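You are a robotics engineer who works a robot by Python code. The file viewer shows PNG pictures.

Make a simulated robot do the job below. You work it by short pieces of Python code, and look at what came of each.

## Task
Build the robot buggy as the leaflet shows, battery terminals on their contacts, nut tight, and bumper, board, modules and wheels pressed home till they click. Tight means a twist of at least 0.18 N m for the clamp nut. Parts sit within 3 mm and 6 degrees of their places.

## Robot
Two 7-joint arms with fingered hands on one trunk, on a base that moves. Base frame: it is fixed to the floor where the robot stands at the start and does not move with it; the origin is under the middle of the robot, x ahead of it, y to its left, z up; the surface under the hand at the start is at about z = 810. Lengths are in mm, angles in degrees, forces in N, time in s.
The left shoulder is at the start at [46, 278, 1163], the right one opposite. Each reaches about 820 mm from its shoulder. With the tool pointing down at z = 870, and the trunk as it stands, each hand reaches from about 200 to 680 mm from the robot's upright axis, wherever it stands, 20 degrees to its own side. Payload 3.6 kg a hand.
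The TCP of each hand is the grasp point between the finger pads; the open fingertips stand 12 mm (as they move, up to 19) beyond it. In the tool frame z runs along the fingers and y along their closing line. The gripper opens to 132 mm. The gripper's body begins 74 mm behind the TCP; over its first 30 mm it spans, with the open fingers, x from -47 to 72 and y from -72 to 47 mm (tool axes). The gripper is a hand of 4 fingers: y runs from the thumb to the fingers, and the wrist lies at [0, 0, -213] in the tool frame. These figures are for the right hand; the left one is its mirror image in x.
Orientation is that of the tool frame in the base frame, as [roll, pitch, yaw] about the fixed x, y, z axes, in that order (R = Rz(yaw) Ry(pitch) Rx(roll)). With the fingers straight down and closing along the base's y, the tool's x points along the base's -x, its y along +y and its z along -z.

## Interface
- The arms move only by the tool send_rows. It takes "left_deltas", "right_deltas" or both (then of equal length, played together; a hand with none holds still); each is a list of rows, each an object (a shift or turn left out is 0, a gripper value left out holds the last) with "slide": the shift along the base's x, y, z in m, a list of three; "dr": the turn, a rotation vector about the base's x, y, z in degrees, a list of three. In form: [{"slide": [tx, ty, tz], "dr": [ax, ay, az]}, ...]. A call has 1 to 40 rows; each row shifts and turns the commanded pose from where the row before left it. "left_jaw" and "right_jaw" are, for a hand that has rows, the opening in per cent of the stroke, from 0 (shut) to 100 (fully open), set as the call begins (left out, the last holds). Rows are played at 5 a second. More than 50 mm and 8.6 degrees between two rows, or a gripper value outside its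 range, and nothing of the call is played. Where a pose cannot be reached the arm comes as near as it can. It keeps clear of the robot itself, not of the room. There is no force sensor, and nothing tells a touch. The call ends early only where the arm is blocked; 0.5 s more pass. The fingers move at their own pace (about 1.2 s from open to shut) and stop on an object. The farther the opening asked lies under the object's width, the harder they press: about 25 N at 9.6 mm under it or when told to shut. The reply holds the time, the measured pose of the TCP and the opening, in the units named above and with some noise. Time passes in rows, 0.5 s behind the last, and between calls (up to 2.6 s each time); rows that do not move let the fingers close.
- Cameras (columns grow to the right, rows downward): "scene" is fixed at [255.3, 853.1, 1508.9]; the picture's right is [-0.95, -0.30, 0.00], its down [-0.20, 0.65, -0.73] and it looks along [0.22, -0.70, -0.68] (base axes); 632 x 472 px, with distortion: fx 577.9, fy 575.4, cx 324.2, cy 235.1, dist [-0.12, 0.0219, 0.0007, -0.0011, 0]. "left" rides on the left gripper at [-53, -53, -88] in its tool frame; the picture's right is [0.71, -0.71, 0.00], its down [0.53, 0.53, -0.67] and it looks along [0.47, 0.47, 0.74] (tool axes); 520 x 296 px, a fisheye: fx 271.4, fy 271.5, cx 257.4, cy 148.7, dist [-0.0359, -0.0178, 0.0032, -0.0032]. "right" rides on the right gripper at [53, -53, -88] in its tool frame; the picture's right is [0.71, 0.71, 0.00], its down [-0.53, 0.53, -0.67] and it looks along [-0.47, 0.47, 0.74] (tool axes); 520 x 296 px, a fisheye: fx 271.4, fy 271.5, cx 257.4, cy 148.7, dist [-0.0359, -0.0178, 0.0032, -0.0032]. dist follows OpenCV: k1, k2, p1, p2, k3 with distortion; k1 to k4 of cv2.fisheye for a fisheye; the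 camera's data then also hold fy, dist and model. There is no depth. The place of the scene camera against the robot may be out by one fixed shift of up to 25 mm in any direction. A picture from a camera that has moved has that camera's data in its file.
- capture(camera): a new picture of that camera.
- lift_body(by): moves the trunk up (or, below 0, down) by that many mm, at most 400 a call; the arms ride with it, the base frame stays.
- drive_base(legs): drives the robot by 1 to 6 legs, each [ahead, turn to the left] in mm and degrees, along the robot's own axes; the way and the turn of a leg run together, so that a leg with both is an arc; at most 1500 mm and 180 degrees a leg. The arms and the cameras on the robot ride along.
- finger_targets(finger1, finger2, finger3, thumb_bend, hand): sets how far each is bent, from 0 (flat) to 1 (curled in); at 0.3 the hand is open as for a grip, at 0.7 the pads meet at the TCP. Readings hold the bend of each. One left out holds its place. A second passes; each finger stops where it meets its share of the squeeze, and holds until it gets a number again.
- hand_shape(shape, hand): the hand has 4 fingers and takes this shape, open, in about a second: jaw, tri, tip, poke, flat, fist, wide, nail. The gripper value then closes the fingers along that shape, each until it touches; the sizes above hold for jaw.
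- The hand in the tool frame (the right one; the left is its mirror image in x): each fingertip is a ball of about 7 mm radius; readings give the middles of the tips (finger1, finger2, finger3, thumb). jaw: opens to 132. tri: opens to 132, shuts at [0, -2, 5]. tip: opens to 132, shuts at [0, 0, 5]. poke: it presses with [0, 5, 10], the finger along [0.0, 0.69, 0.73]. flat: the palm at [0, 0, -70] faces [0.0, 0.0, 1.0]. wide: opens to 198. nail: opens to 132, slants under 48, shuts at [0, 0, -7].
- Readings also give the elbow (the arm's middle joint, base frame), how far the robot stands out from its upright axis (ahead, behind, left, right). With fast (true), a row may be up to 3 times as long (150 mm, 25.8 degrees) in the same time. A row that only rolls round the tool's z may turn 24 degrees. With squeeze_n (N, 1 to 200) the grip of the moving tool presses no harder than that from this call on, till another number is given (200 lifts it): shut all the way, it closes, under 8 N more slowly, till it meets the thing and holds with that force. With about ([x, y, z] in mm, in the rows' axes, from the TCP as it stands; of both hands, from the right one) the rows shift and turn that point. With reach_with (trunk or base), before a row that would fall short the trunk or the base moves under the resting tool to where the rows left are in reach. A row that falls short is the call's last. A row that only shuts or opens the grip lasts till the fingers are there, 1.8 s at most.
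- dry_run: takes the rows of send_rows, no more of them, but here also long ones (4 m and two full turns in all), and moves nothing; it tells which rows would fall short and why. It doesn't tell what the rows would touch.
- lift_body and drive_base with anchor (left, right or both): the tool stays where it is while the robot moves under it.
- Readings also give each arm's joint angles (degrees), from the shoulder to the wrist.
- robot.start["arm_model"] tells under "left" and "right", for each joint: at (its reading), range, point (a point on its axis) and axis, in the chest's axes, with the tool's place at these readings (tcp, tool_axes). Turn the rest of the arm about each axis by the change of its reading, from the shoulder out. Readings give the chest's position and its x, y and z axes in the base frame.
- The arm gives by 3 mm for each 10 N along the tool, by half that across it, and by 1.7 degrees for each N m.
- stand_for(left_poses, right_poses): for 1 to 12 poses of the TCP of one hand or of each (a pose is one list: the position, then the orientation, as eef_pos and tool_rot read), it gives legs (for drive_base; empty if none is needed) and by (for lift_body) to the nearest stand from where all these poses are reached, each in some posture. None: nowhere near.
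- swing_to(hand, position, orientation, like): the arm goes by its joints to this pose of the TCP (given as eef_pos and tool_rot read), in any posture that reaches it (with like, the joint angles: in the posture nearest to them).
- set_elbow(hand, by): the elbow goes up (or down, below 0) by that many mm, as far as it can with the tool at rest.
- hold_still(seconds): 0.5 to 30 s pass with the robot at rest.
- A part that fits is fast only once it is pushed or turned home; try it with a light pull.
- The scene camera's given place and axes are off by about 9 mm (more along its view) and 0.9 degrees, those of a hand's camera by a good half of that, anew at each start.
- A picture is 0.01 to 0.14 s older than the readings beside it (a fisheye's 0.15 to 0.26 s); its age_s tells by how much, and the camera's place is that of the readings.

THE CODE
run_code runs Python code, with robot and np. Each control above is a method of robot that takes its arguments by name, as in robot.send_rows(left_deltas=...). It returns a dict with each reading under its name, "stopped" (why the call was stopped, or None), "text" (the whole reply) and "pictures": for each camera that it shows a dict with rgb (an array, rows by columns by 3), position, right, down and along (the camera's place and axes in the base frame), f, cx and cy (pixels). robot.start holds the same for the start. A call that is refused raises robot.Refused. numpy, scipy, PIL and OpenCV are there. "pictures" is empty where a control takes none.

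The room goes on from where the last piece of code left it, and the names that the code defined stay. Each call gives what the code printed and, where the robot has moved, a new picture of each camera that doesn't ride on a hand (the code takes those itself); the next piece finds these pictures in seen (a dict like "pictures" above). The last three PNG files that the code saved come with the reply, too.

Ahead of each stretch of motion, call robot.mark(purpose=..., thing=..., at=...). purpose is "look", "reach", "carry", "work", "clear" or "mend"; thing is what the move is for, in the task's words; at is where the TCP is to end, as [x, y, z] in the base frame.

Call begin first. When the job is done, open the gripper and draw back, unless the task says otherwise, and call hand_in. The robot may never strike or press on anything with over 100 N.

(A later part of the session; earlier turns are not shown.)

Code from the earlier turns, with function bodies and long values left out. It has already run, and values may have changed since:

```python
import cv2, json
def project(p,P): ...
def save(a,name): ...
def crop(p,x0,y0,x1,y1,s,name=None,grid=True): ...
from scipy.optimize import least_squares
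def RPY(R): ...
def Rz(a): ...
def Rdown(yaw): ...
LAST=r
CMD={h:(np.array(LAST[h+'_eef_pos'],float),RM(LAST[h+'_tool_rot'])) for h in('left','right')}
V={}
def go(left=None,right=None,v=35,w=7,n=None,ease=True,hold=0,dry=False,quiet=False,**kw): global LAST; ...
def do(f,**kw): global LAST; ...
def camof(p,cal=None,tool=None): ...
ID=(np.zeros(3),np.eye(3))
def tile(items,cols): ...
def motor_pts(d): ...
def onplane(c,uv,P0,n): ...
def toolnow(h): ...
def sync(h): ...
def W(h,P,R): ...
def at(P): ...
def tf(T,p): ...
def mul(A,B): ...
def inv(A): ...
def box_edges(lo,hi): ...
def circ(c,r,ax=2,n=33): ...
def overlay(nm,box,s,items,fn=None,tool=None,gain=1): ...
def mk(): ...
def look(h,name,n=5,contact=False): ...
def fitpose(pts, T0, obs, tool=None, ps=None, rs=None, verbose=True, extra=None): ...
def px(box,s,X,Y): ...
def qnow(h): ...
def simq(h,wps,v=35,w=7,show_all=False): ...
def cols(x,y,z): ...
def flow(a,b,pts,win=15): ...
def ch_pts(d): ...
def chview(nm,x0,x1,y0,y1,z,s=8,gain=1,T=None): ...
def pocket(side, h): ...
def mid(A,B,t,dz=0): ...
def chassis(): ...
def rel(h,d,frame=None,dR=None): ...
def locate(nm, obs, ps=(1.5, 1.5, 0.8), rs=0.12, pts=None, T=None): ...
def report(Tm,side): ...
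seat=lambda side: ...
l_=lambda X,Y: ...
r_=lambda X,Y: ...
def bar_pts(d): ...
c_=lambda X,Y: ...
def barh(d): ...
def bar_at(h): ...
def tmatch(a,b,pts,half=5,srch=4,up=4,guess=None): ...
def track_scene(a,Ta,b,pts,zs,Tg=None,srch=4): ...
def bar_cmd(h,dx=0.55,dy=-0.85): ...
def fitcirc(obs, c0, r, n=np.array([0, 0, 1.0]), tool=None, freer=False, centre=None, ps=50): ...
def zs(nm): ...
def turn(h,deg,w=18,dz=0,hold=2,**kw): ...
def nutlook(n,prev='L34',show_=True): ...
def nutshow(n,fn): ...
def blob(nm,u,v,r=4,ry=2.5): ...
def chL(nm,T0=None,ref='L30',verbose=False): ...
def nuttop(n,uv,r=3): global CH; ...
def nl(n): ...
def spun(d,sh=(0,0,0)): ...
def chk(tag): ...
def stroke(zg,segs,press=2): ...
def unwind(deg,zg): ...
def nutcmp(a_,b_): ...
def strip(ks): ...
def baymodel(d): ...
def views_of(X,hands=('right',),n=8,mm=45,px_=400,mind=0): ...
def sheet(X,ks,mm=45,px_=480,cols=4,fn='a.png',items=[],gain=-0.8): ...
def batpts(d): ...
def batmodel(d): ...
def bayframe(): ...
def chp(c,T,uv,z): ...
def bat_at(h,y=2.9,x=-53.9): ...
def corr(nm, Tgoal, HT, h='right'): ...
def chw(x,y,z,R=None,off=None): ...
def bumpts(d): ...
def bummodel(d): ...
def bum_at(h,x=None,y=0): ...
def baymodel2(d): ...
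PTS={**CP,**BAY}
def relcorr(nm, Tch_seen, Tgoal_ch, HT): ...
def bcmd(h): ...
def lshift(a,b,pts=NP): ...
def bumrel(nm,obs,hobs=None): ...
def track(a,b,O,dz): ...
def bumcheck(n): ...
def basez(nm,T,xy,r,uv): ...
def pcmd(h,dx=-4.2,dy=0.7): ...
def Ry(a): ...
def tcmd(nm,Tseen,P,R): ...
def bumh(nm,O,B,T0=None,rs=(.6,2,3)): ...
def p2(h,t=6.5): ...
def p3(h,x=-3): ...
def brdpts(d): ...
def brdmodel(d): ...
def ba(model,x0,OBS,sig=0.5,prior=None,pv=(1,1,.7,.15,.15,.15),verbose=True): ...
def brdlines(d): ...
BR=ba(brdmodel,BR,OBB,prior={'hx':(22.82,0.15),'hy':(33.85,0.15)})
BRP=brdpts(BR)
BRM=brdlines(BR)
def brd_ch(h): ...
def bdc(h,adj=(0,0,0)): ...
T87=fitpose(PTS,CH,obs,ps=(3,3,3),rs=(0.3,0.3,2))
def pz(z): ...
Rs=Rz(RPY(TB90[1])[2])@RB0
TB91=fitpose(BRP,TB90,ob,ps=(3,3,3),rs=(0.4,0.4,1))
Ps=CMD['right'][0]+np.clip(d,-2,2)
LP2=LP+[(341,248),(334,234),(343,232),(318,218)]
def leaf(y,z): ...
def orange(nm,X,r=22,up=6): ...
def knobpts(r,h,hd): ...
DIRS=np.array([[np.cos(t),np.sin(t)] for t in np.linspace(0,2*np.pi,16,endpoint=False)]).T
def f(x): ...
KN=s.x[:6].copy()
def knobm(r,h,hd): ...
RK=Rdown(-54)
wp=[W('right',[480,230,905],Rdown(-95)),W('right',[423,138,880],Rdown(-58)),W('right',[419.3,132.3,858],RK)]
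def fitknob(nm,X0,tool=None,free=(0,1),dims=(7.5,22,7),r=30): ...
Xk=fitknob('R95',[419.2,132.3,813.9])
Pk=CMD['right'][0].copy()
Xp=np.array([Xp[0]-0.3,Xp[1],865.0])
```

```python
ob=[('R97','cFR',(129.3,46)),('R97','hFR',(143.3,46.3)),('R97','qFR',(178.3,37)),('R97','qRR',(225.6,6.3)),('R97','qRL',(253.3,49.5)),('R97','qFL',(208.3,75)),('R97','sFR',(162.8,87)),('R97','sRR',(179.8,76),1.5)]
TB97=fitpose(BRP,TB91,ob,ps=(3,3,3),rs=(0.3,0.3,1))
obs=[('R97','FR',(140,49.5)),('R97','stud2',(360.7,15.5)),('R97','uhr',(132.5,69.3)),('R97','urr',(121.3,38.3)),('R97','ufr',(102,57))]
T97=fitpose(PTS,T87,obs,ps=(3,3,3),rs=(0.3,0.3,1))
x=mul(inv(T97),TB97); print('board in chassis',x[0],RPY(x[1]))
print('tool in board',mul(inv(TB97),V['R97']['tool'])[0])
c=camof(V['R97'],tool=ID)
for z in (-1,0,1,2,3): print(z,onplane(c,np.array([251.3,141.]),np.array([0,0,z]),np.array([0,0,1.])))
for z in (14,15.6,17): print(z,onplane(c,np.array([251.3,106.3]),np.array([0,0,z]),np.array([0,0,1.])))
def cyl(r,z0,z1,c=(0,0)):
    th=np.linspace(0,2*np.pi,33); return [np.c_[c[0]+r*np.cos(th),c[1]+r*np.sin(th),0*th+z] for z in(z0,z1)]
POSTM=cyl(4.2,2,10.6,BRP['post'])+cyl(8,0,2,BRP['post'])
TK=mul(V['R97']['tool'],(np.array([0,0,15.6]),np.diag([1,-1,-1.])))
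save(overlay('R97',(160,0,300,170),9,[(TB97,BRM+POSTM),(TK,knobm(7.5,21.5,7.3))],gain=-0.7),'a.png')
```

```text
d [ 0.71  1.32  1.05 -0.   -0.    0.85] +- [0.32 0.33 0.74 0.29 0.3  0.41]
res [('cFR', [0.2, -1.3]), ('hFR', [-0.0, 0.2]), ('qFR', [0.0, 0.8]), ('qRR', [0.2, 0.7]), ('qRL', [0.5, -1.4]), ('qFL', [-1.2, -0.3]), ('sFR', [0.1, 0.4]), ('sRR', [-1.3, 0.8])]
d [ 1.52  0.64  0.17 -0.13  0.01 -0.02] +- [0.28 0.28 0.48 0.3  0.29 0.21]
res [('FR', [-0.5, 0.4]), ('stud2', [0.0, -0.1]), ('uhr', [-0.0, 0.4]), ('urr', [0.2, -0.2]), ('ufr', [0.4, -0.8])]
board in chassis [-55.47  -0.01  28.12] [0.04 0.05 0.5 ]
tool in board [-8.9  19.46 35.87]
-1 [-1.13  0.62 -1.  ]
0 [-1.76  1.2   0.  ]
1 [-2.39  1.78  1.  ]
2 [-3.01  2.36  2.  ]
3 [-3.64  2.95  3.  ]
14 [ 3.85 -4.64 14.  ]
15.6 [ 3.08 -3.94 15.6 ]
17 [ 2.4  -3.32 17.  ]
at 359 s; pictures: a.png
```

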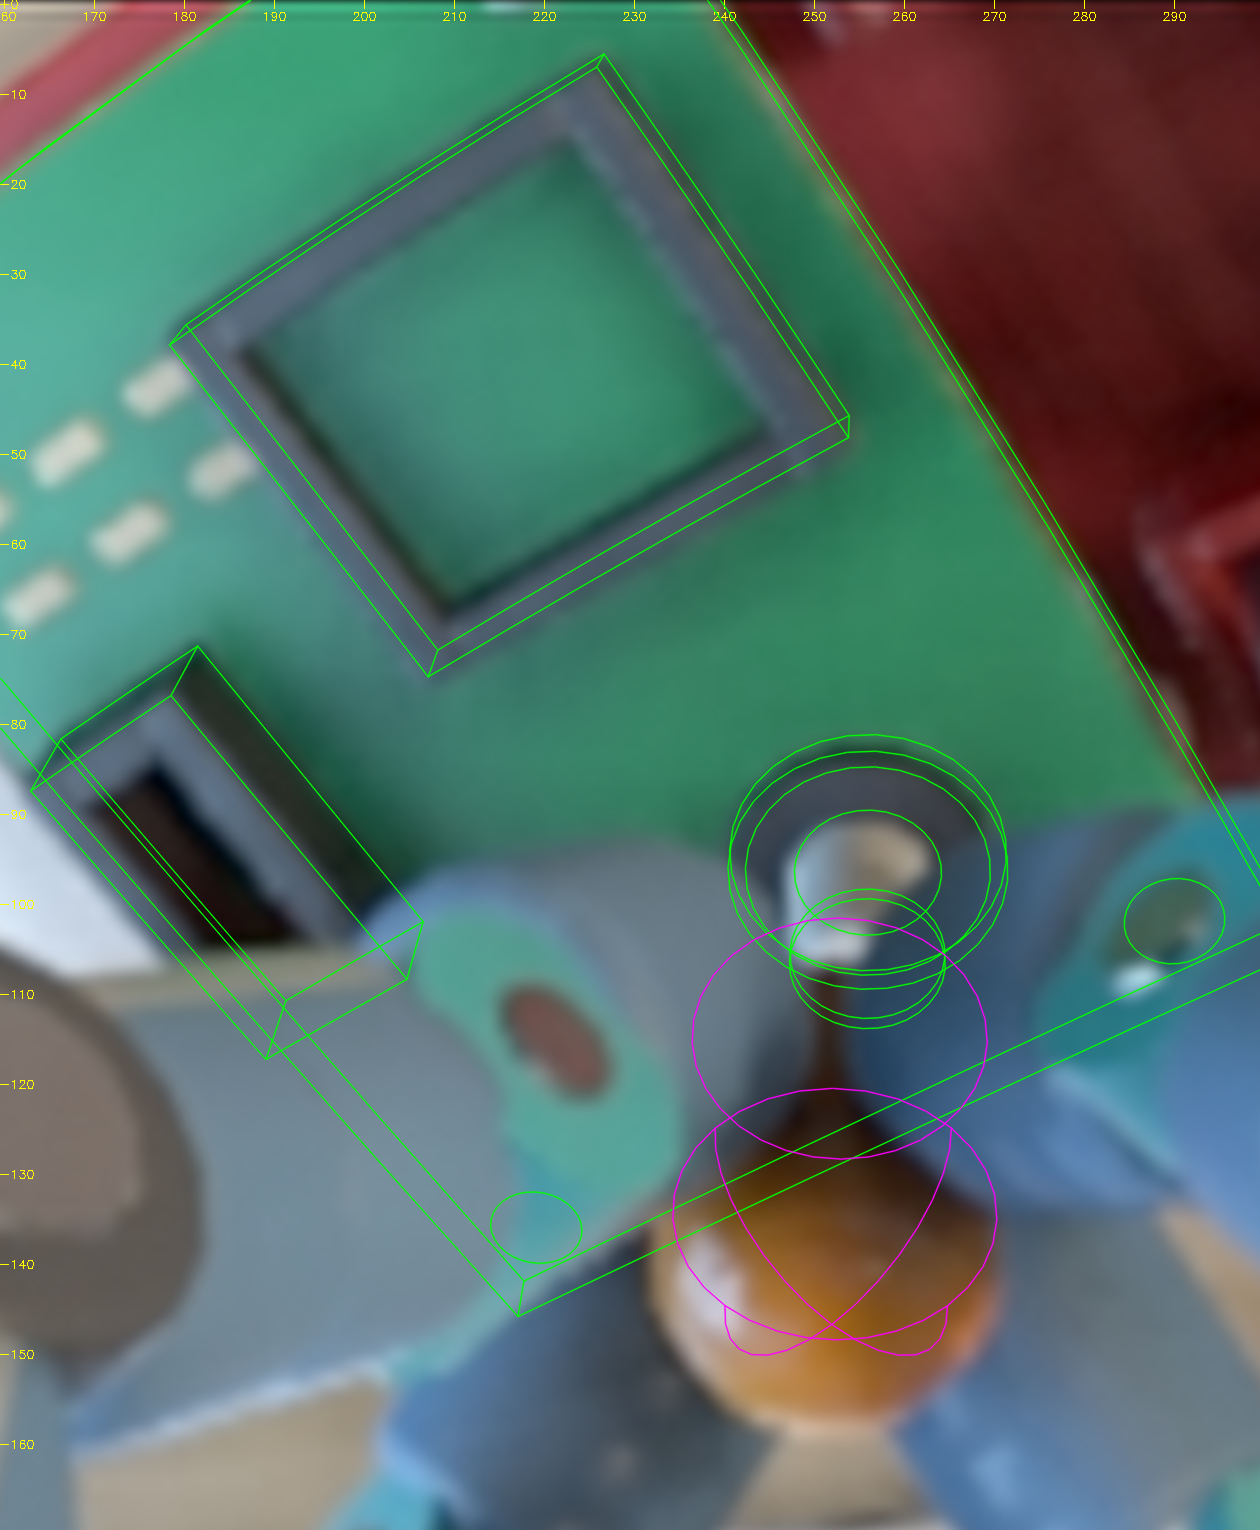

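```python
BRP['pbase']=np.array([BR['px'],BR['py'],2.0])
ob=[('L97','cRR',(262,254.7)),('L97','cRL',(318,233.3)),('L97','cFL',(341.3,248.3)),('L97','post',(313.8,253.6)),('L97','qRR',(272.8,256),1),('L97','qRL',(289,251),1),('L97','qFL',(301.8,256.5),1),('L97','hRL',(315.7,236),1),('L97','hFR',(290,265.8),1),('L97','hFL',(335.2,249.3),1)]
TBL=fitpose(BRP,TB97,ob,ps=(5,5,5),rs=(0.5,0.5,1))
cR=camof(V['R97']); cL=camof(V['L97'])
def f(x):
    r,h=x[3],x[4]; P=knobpts(r,h,r)+x[:3]
    a=project(cR,tf(TB97,P)); b=project(cL,tf(TBL,P))
    return np.r_[(a[:,0].min()-231.8)/.5,(a[:,0].max()-270.7)/.5,(a[:,1].max()-158.6)/.5,(a[:,1].min()-106.3)/.7,(b[:,0].min()-309.0)/.5,(b[:,0].max()-321.5)/.5,(b[:,1].max()-279)/.5,(b[:,1].min()-260.8)/1.,(r-7.5)/0.5,(h-21.5)/1]
s=least_squares(f,[-9,20,23,7.5,21.5]); print(s.x,s.fun.round(1),np.sqrt(np.diag(np.linalg.inv(s.jac.T@s.jac))))
KB=s.x.copy(); print('knob base in tool',tf(inv(V['R97']['tool']),tf(TB97,KB[:3])))
tips=V['R97']['tips']; sph=[]
c=camof(V['R97'],tool=ID)
a=overlay('R97',(190,80,320,200),8,[(mul(TB97,(KB[:3],np.eye(3))),knobm(KB[3],KB[4],KB[3]))],gain=-0.7)
for t in tips:
    uv=project(c,t); rr=7*c['f']/np.linalg.norm(t-c['position']); cv2.circle(a,tuple(((uv-[190,80]+0.5)*8).astype(int)),int(rr*8),(255,0,255),1)
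b=overlay('L97',(260,225,345,290),11,[(TBL,BRM+POSTM),(mul(TBL,(KB[:3],np.eye(3))),knobm(KB[3],KB[4],KB[3]))],gain=-0.7)
save(tile([a,b],2)[:,:1990],'a.png')
```

```text
d [-0.69  0.9  -0.99  0.05 -0.12 -0.44] +- [0.53 2.49 1.27 0.45 0.42 0.61]
res [('cRR', [-0.2, 0.5]), ('cRL', [-0.2, -0.2]), ('cFL', [-0.1, 0.3]), ('post', [-0.2, -0.4]), ('qRR', [0.3, 0.2]), ('qRL', [0.2, -0.7]), ('qFL', [0.1, 0.3]), ('hRL', [0.4, 0.6]), ('hFR', [0.4, -0.2]), ('hFL', [0.1, -0.4])]
[-7.97 20.25 23.02  7.86 20.76] [ 1.1 -1.  -0.6  0.2 -2.4  3.1  1.7 -0.9  0.7 -0.7] [0.22 0.28 0.6  0.14 0.54]
knob base in tool [-1.16  0.52 12.85]
at 359 s; pictures: a.png
```

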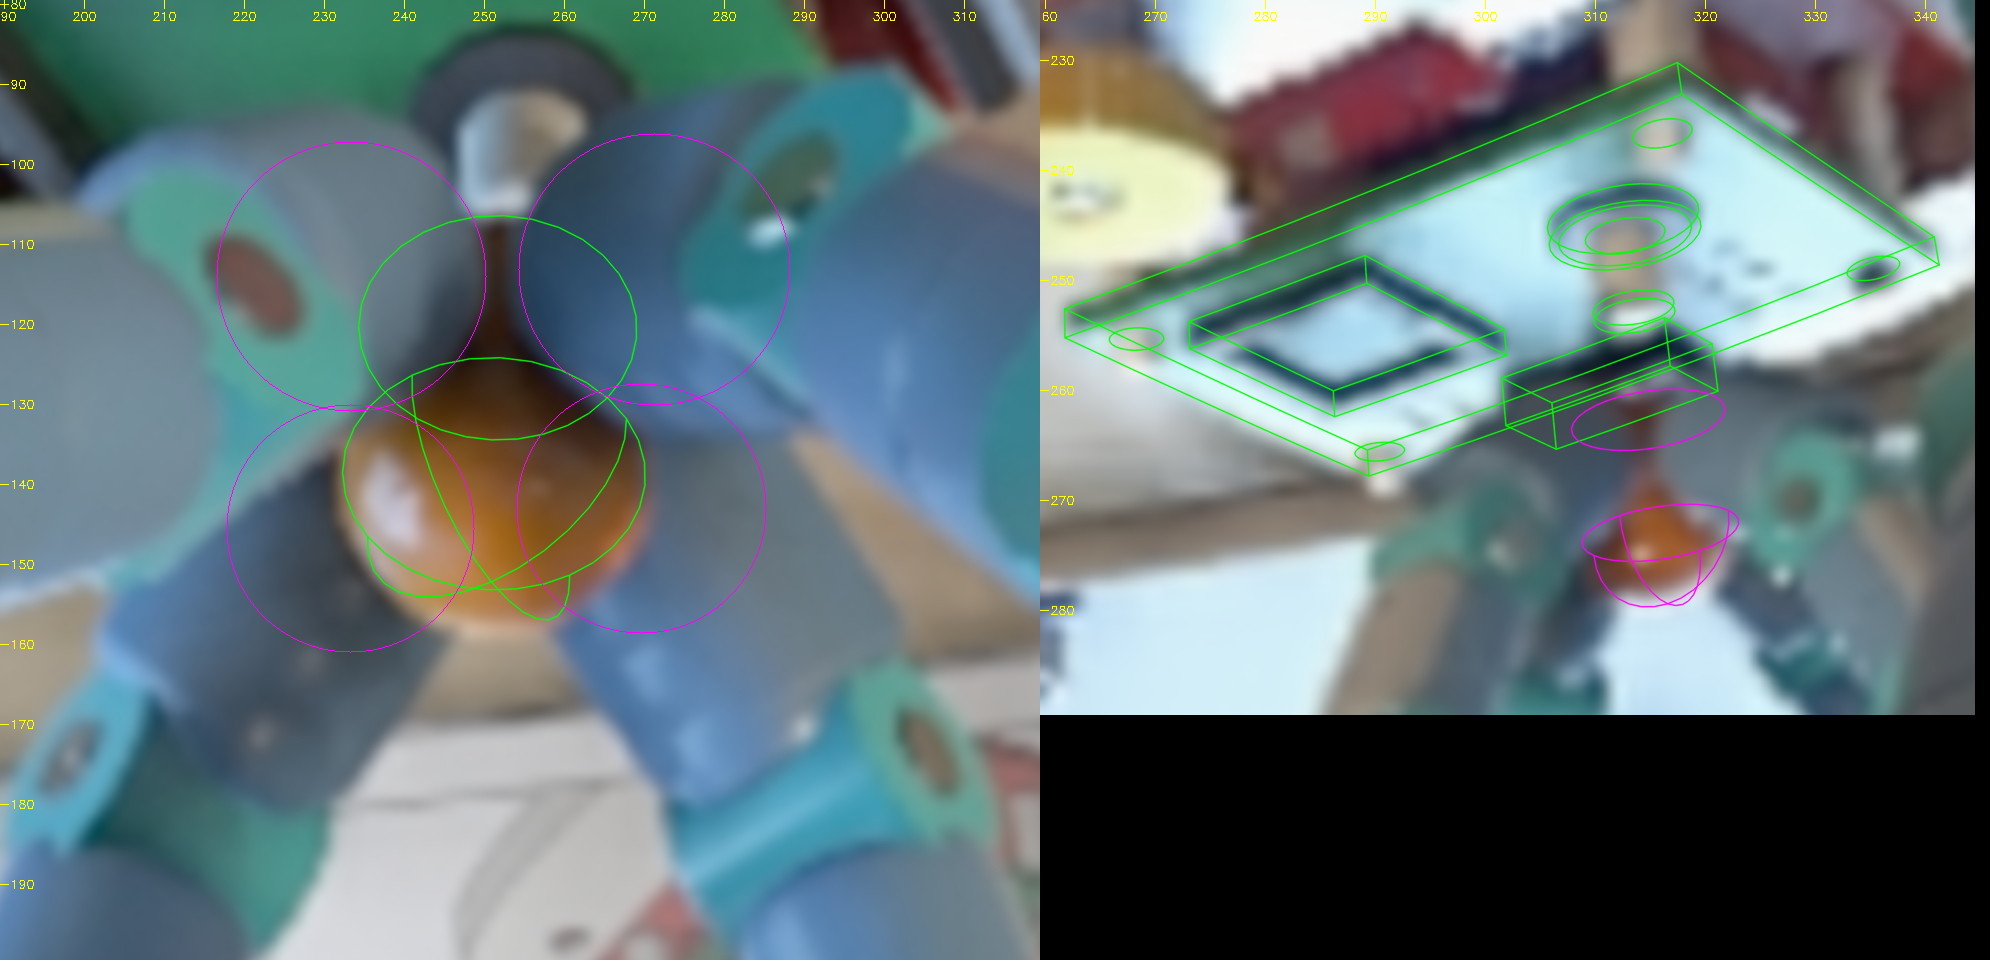

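```python
d=TB97[1]@np.array([-1.4,1.05,-9.0])
go(right=[rel('right',d)],n=4,hold=3)
look('right','R98'); look('left','L98',n=10); print(zs('R98'))
BP=[(129.3,46),(178.3,37),(253.3,49.5),(208.3,75),(179.8,76),(156,57),(132.5,69.3),(121.3,38.3),(225.6,8),(360.7,15.5)]
def track(a,b,Ta,uvz,half=6,srch=5,**kw):
    # follow board points from view a to view b; returns the board's pose in b
    ca=camof(V[a]); cb=camof(V[b]); P=np.array([chp(ca,Ta,(u,v),z) for u,v,z in uvz]); g=project(cb,tf(Ta,P))
    m=tmatch(a,b,[(u,v) for u,v,z in uvz],half=half,srch=srch,guess=g); ok=m[:,2]>0.85
    return fitpose({},Ta,[(b,P[i],m[i,:2],0.4) for i in range(len(P)) if ok[i]],ps=kw.get('ps',(3,3,1.5)),rs=kw.get('rs',(0.25,0.25,0.6)))
BPZ=[(129.3,46,0),(178.3,37,3.4),(253.3,49.5,3.4),(208.3,75,3.4),(179.8,76,6.2),(156,57,0),(132.5,69.3,-13.6),(121.3,38.3,-13.6),(225.6,8,3.4),(360.7,15.5,14),(361,83,2.4)]
TB98=track('R97','R98',TB97,BPZ)
HK=np.array([-0.8,0.2,12.6]); print('knob in board',tf(inv(TB98),tf(V['R98']['tool'],HK)),'was',tf(inv(TB97),tf(V['R97']['tool'],HK)),'post',BRP['post'])
a=overlay('R98',(190,80,320,200),8,[(TB98,POSTM)],gain=-0.7); b=overlay('L98',(275,225,360,290),11,[(TBL,POSTM)],gain=-0.7)
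save(tile([a,b],2)[:,:1990],'a.png')
```

```text
right: pos [583.2 427.  881.5] err [1.12 1.28 0.5 ] rot err [ 0.14 -0.02 -0.1 ] open 10.6 bend [0.68, 0.67, 0.67, 0.67] q [82.4, 4.9, -65.4, 54.4, 74.4, -90.2, 36.1]
[881.     0.75   2.15  -0.81   1.12   1.28   0.5    0.13   0.07  -0.01]
d [-0.87  0.53  0.28  0.01  0.01 -0.05] +- [0.09 0.08 0.18 0.16 0.21 0.1 ]
res [(0, [-0.5, 1.1]), (1, [0.1, -0.3]), (2, [0.3, -0.2]), (3, [0.2, 0.0]), (4, [-0.0, 0.1]), (5, [0.3, -0.3]), (6, [-0.1, -0.1]), (7, [0.0, -0.3]), (8, [-0.2, 0.2]), (9, [-0.2, -0.1]), (10, [-0.0, 0.4])]
knob in board [-8.61 21.85 13.82] was [-8.24 19.86 23.27] post [-9.69 20.96 11.59]
at 361 s; pictures: scene, a.png
```

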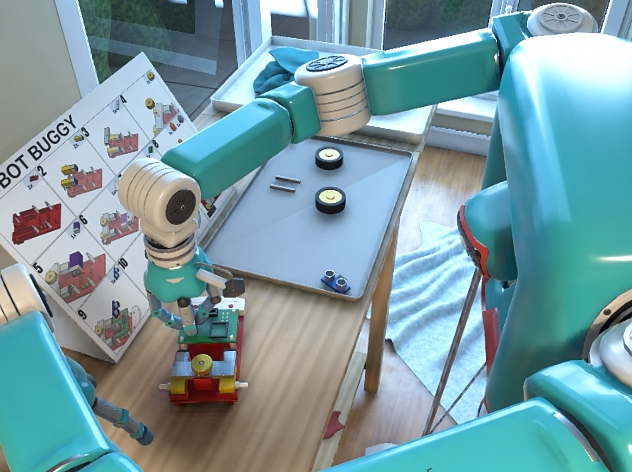

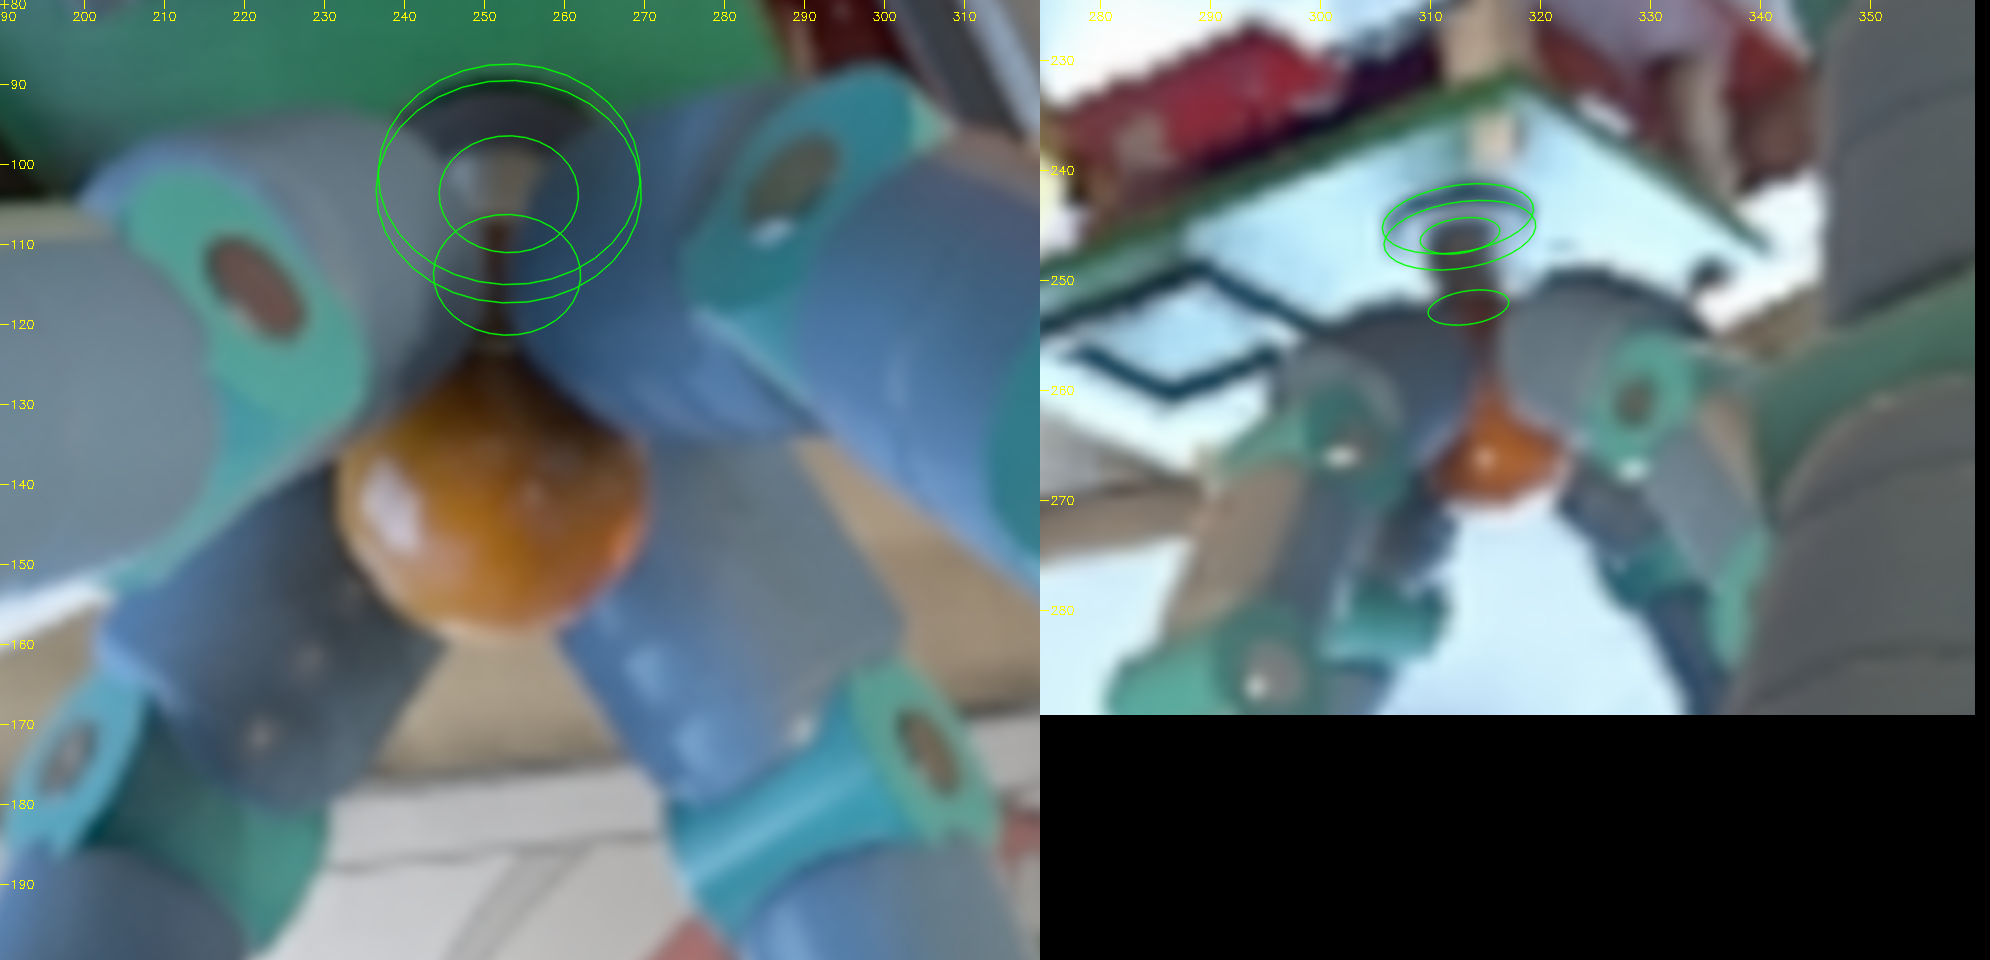

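```python
d=TB98[1]@np.array([-0.7,-0.6,0])
go(right=[rel('right',d+[0,0,-0.8]),rel('right',d+[0,0,-8])],v=1.8,hold=2)
look('right','R99'); look('left','L99',n=10); print(zs('R99'),LAST['right_fingertips'])
BPZ=[tuple(project(camof(V['R98']),tf(TB98,chp(camof(V['R97']),TB97,(u,v),z))))+(z,) for u,v,z in BPZ]
TB99=track('R98','R99',TB98,BPZ,ps=(3,3,4))
print('knob in board',tf(inv(TB99),tf(V['R99']['tool'],HK)))
print('knob moved in hand',lshift('R98','R99',[(251,156),(234,142),(269,142)]))
LP3=[(262,243),(288,214),(228,241),(298,190),(232,215),(263,255),(317,233),(268,256),(276,256)]
print(lshift('L98','L99',LP3))
a=overlay('R99',(190,80,320,200),8,[(TB99,POSTM)],gain=-0.7); b=overlay('L99',(275,225,360,290),11,[],gain=-0.7)
save(tile([a,b],2)[:,:1990],'a.png')
```

```text
right: pos [581.2 428.2 875. ] err [-0.06  2.05  2.01] rot err [ 0.06 -0.08 -0.1 ] open 10.6 bend [0.68, 0.67, 0.67, 0.67] q [81.7, 4.6, -65.7, 54.3, 73.9, -89.6, 36.1]
[872.99  -0.87   3.07  -0.78  -0.06   2.05   2.01   0.14  -0.03   0.01] [[11.2, -0.1, 5.8], [-0.3, 11.1, 5.6], [-12.5, 0.2, 4.9], [0.0, -10.9, 5.6]]
d [ 0.33  0.09 -1.31 -0.06 -0.01 -0.03] +- [0.09 0.09 0.2  0.16 0.21 0.1 ]
res [(0, [-0.4, 0.3]), (1, [-0.1, -0.1]), (2, [-0.1, -0.4]), (3, [0.1, 0.1]), (4, [0.2, -0.3]), (5, [0.0, -0.1]), (6, [-0.1, -0.0]), (7, [0.2, 0.2]), (8, [-0.4, 0.2]), (9, [0.6, 0.1])]
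knob in board [-9.72 20.63  7.15]
knob moved in hand [[0.09, -0.09, 1.0], [0.08, 0.19, 0.99], [0.08, 0.22, 0.99]]
[[-0.06, -0.14, 0.81], [-0.06, 0.02, 0.99], [-0.03, -0.15, 1.0], [-0.08, 0.02, 0.99], [-0.0, -0.02, 1.0], [-0.01, -0.03, 1.0], [0.04, 0.1, 0.86], [-0.02, -0.03, 1.0], [-0.06, -0.08, 1.0]]
at 362 s; pictures: scene, a.png
```

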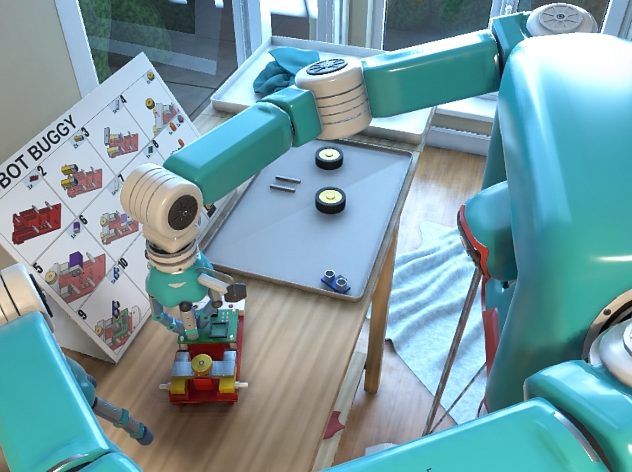

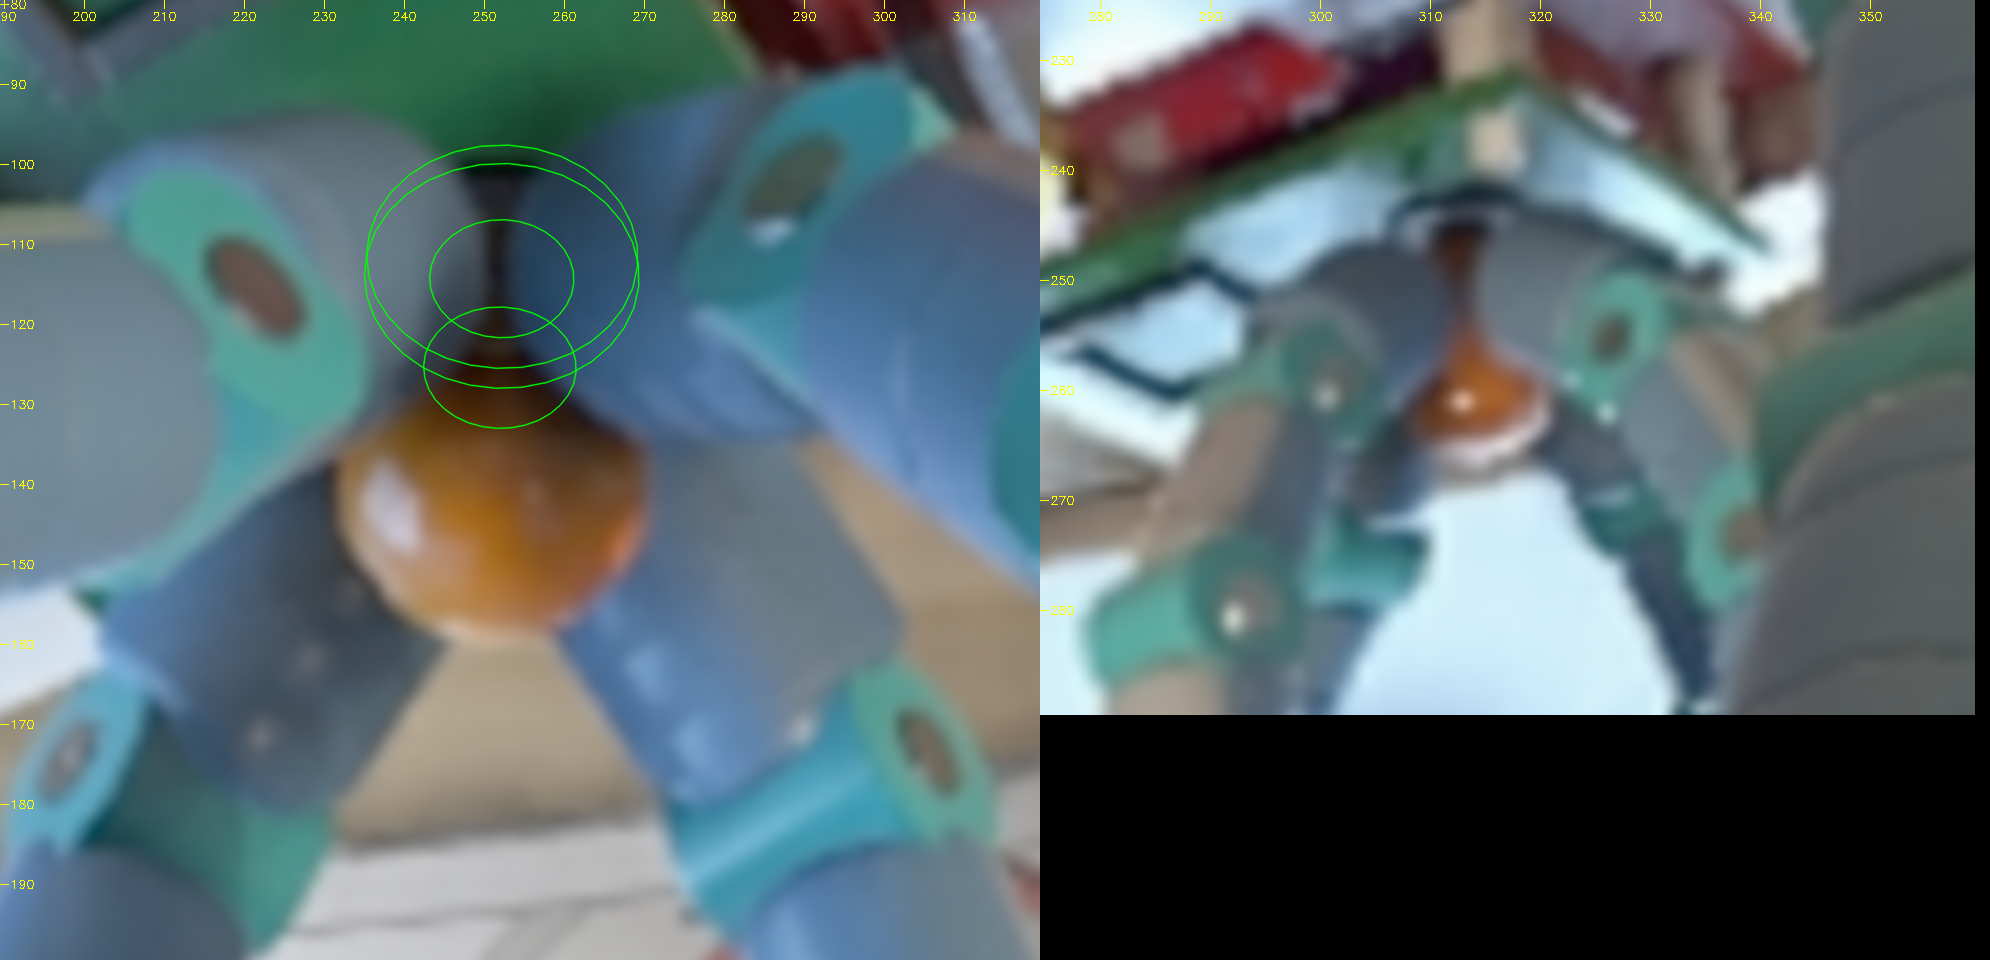

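```python
robot.mark(purpose='work',thing='knob',at=[float(x) for x in CMD['right'][0]-[0,0,5]])
go(right=[rel('right',[0,0,-7.5])],v=1.8,hold=2,right_jaw=0,squeeze_n=25)
look('right','R100',contact=True); look('left','L100',n=10); print(zs('R100'),LAST['right_fingertips'])
def reproj(BPZ,a,Ta,b,Tb): return [tuple(project(camof(V[b]),tf(Tb,chp(camof(V[a]),Ta,(u,v),z))))+(z,) for u,v,z in BPZ]
BPZ=reproj(BPZ,'R98',TB98,'R99',TB99)
TB100=track('R99','R100',TB99,BPZ,ps=(3,3,4),rs=(1,1,1))
print('knob in board',tf(inv(TB100),tf(V['R100']['tool'],HK)))
print('knob moved in hand',lshift('R99','R100',[(251,156),(234,142),(269,142)]))
print(lshift('L99','L100',LP3+[(313,262)]))
a=overlay('R100',(190,80,320,200),8,[(TB100,POSTM)],gain=-0.7); b=overlay('L100',(275,225,360,290),11,[],gain=-0.7)
save(tile([a,b],2)[:,:1990],'a.png')
```

```text
right: pos [581.5 428.7 869.1] err [0.24 2.55 3.61] rot err [ 0.18 -0.24 -0.1 ] open 11.1 bend [0.69, 0.68, 0.68, 0.67] q [81.2, 4.3, -65.9, 53.9, 73.5, -89.1, 35.9]
[865.49  -0.11   2.76   1.87   0.24   2.55   3.61   0.18  -0.08   0.04] [[9.8, 0.3, 3.5], [-0.3, 11.1, 5.6], [-10.6, -0.2, 4.0], [-0.6, -9.7, 3.7]]
d [-0.12  1.41  0.91 -0.07  0.27  0.16] +- [0.09 0.08 0.17 0.18 0.32 0.11]
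res [(0, [-0.2, -0.1]), (1, [0.1, -0.2]), (2, [0.0, -0.1]), (3, [0.1, 0.3]), (4, [-0.0, -0.0]), (5, [0.1, -0.0]), (6, [-0.1, -0.1]), (7, [0.0, 0.1]), (8, [-0.3, 0.1]), (9, [0.3, 0.0])]
knob in board [-9.3  20.47  1.77]
knob moved in hand [[-0.1, 2.32, 0.98], [0.57, 2.75, 0.99], [0.54, 1.78, 0.98]]
[[0.18, 0.02, 0.8], [-0.58, -0.36, 0.99], [0.02, -0.18, 1.0], [-0.23, -0.46, 0.96], [-0.23, 0.14, 0.98], [-0.05, -0.29, 0.99], [0.0, -0.31, 0.93], [0.04, -0.3, 0.98], [-0.01, -0.14, 0.99], [0.09, -3.51, 0.91]]
at 364 s; pictures: scene, a.png
```

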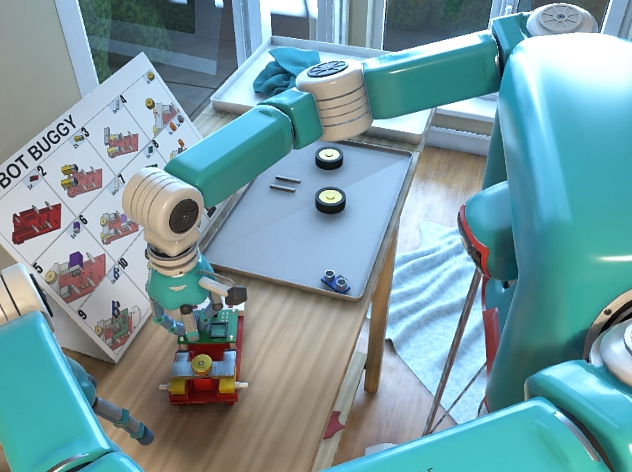

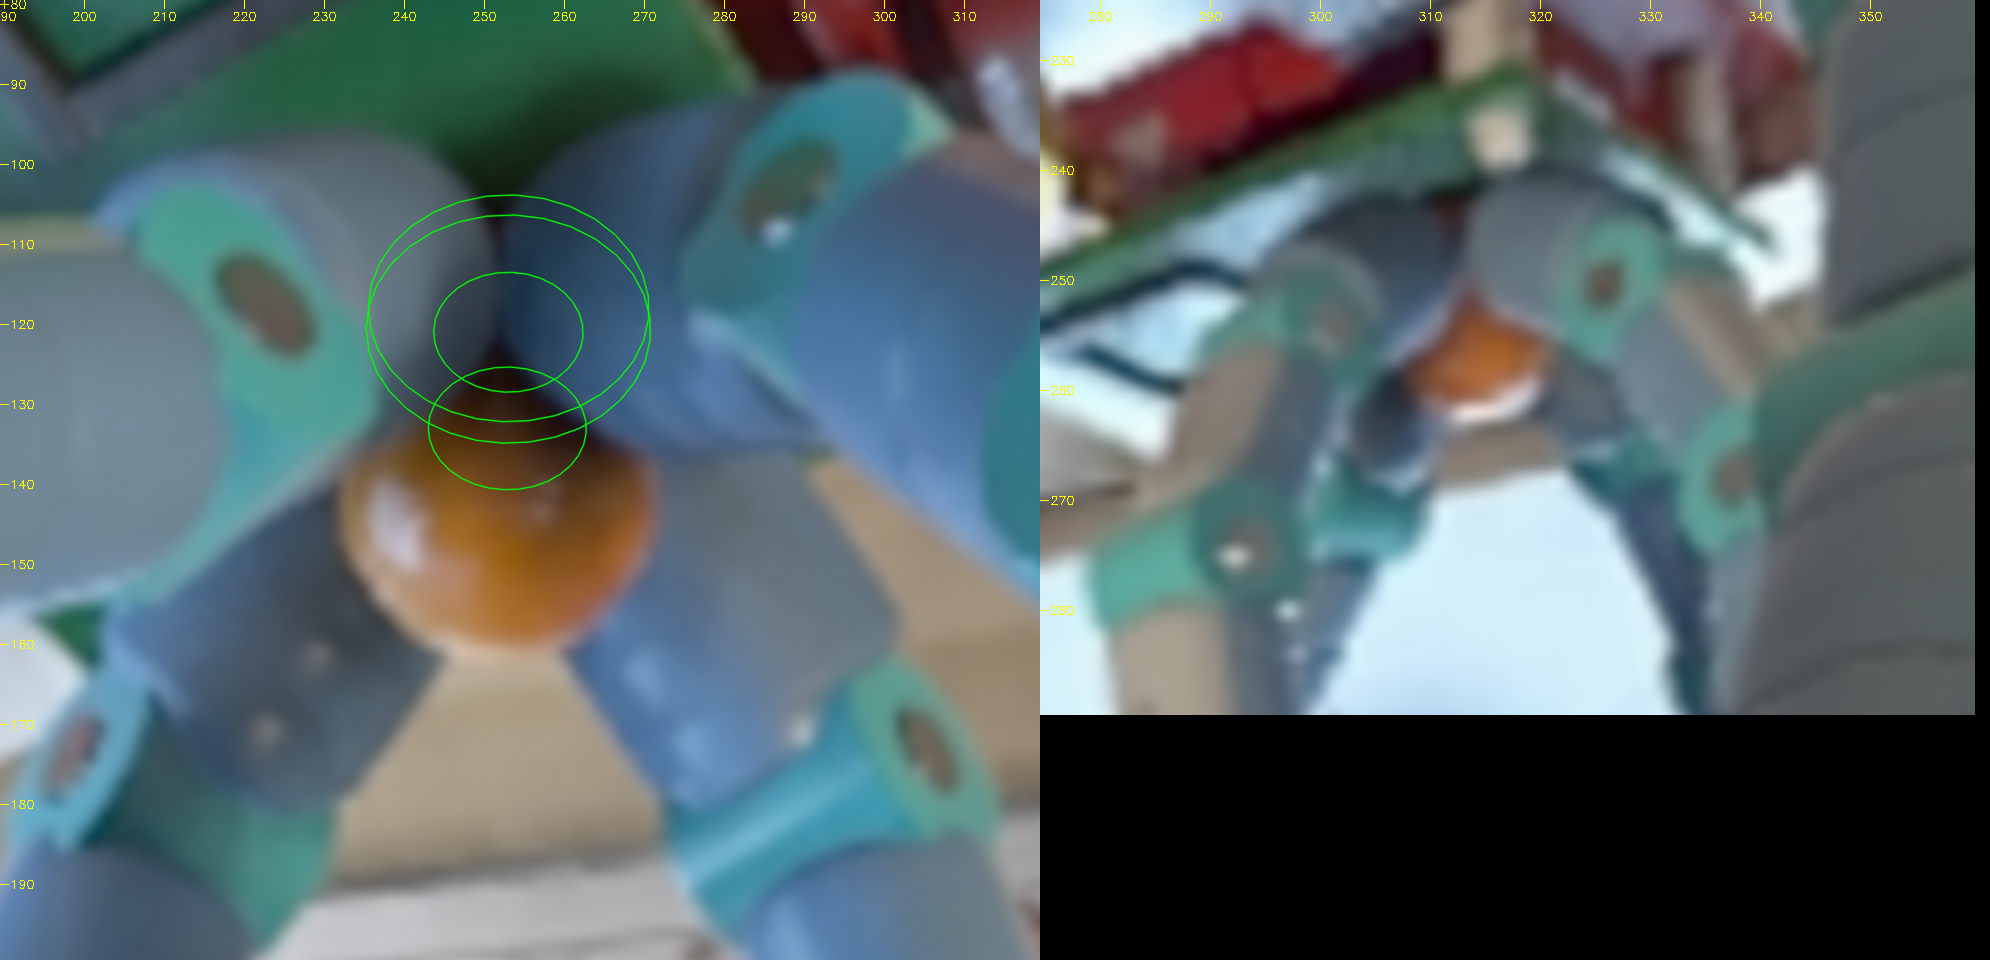

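```python
def kstate(a,b,Ta,BPZ):
    Tb=track(a,b,Ta,BPZ,ps=(3,3,4),rs=(1,1,1)); print('tool in board',tf(inv(Tb),V[b]['tool'][0]),'board rpy',RPY(Tb[1]))
    print('knob moved in hand',lshift(a,b,[(251,158),(235,144),(269,144)])); return Tb,reproj(BPZ,a,Ta,b,Tb)
BPZ=reproj(BPZ,'R99',TB99,'R100',TB100); print('tool in board',tf(inv(TB100),V['R100']['tool'][0]))
go(right=[rel('right',[0,0,-4.5])],v=1.5,hold=2)
look('right','R101',contact=True); look('left','L101',n=10); print(zs('R101'),LAST['right_fingertips'])
TB101,BPZ=kstate('R100','R101',TB100,BPZ)
print(lshift('L100','L101',LP3+[(314,260)]))
a=overlay('R101',(190,80,320,200),8,[(TB101,POSTM)],gain=-0.7); b=overlay('L101',(275,225,360,290),11,[],gain=-0.7)
save(tile([a,b],2)[:,:1990],'a.png')
```

```text
tool in board [-9.96 19.98 14.37]
right: pos [581.6 427.2 868. ] err [0.34 1.05 7.01] rot err [ 0.12 -0.16  0.1 ] open 11.5 bend [0.69, 0.68, 0.68, 0.67] q [81.2, 4.1, -65.9, 53.4, 73.3, -88.9, 35.6]
[860.99   1.73   3.19   7.25   0.34   1.05   7.01   0.12  -0.28   0.13] [[9.8, 0.3, 3.5], [-0.3, 11.1, 5.6], [-10.6, -0.2, 4.0], [-0.6, -9.7, 3.7]]
d [ 0.95 -0.7   0.78 -0.24  1.27  0.09] +- [0.08 0.07 0.16 0.17 0.32 0.11]
res [(0, [0.1, 0.0]), (1, [0.1, -0.0]), (2, [-0.1, -0.2]), (3, [-0.2, 0.3]), (4, [-0.1, 0.0]), (5, [0.0, -0.1]), (6, [0.1, -0.1]), (7, [-0.1, 0.0]), (8, [0.2, 0.2]), (9, [0.1, -0.2]), (10, [-0.1, 0.1])]
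tool in board [-10.13  19.78  13.88] board rpy [ -1.55   0.08 -68.33]
knob moved in hand [[-0.68, 1.2, 0.99], [-0.34, 0.87, 0.99], [0.17, 0.64, 0.98]]
[[1.71, 0.22, 0.8], [1.55, -0.64, 0.99], [0.71, 0.98, 0.98], [1.18, -1.33, 0.98], [0.57, 0.55, 0.97], [0.89, 0.67, 0.99], [1.09, -0.66, 0.96], [0.74, 0.72, 0.97], [1.14, 0.47, 0.99], [0.96, -0.3, 0.93]]
at 366 s; pictures: scene, a.png
```

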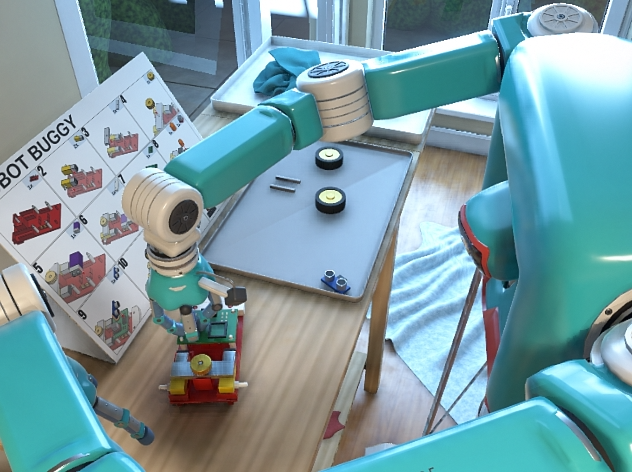

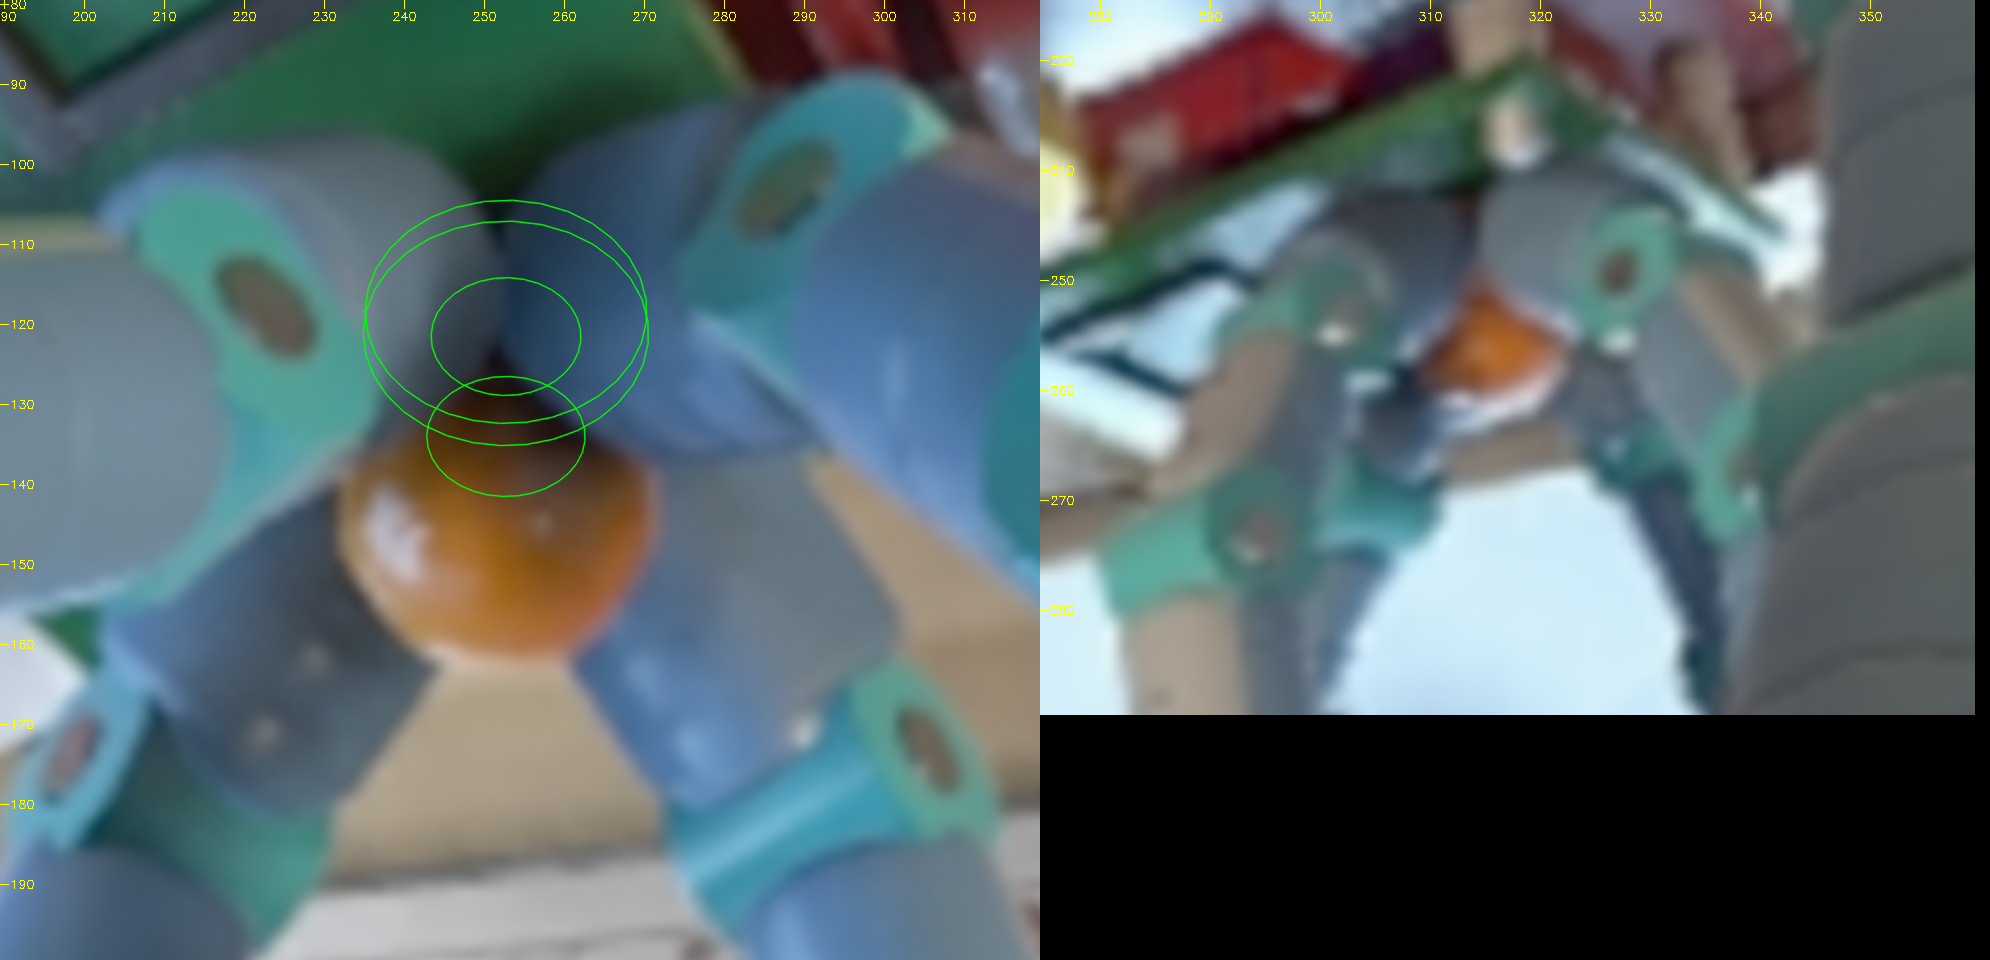

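```python
Pk2=CMD['right'][0].copy(); Pk2[2]=868.7
go(right=[(Pk2,RK),(Pk2+[0,0,4.5],RK)],v=2.5,hold=2)
look('right','R102'); look('left','L102',n=10); print(zs('R102'),LAST['right_fingertips'])
Tg=(TB100[0]+[0,0,3],TB100[1])
TB102=track('R101','R102',TB101,BPZ,srch=8,ps=(3,3,6),rs=(3,3,1)); print('tool in board',tf(inv(TB102),V['R102']['tool'][0]),'board rpy',RPY(TB102[1]))
print('knob moved in hand',lshift('R101','R102',[(251,158),(235,144),(269,144)]))
print(lshift('L99','L102',LP3))
a=overlay('R102',(190,80,320,200),8,[(TB102,POSTM)],gain=-0.7); b=overlay('L102',(275,225,360,290),11,[],gain=-0.7)
save(tile([a,b],2)[:,:1990],'a.png')
```

```text
right: pos [581.8 427.7 872.9] err [ 0.54  1.55 -0.3 ] rot err [-0.  0. -0.] open 11.2 bend [0.68, 0.68, 0.68, 0.67] q [82.2, 4.7, -67.2, 54.0, 75.2, -88.7, 36.2]
[873.2   -0.05   2.34  -0.74   0.54   1.55  -0.3    0.06  -0.05   0.02] [[9.8, 0.3, 3.5], [-0.3, 11.1, 5.6], [-10.6, -0.2, 4.0], [-0.6, -9.7, 3.7]]
d [-0.44 -0.59  3.59 -1.4  -2.72 -0.16] +- [0.08 0.07 0.16 0.19 0.35 0.1 ]
res [(0, [0.2, -0.1]), (1, [-0.2, 0.2]), (2, [0.2, 0.0]), (3, [0.2, -0.0]), (4, [0.1, -0.4]), (5, [-0.1, 0.4]), (6, [-0.0, -0.1]), (7, [0.0, 0.1]), (8, [-0.2, -0.3]), (9, [0.0, 0.0]), (10, [-0.2, 0.1])]
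tool in board [-9.63 20.07 14.87] board rpy [  0.47  -2.22 -68.53]
knob moved in hand [[1.03, -2.35, 0.98], [0.86, -1.55, 0.98], [0.26, -1.49, 0.97]]
[[0.14, 1.33, 0.78], [-0.17, 1.26, 0.99], [0.44, 0.31, 0.98], [1.74, 0.3, 0.97], [0.55, 0.11, 0.99], [0.29, 1.81, 0.97], [0.8, 2.6, 0.94], [0.23, 1.81, 0.96], [-0.05, 2.08, 0.99]]
at 368 s; pictures: scene, a.png
```

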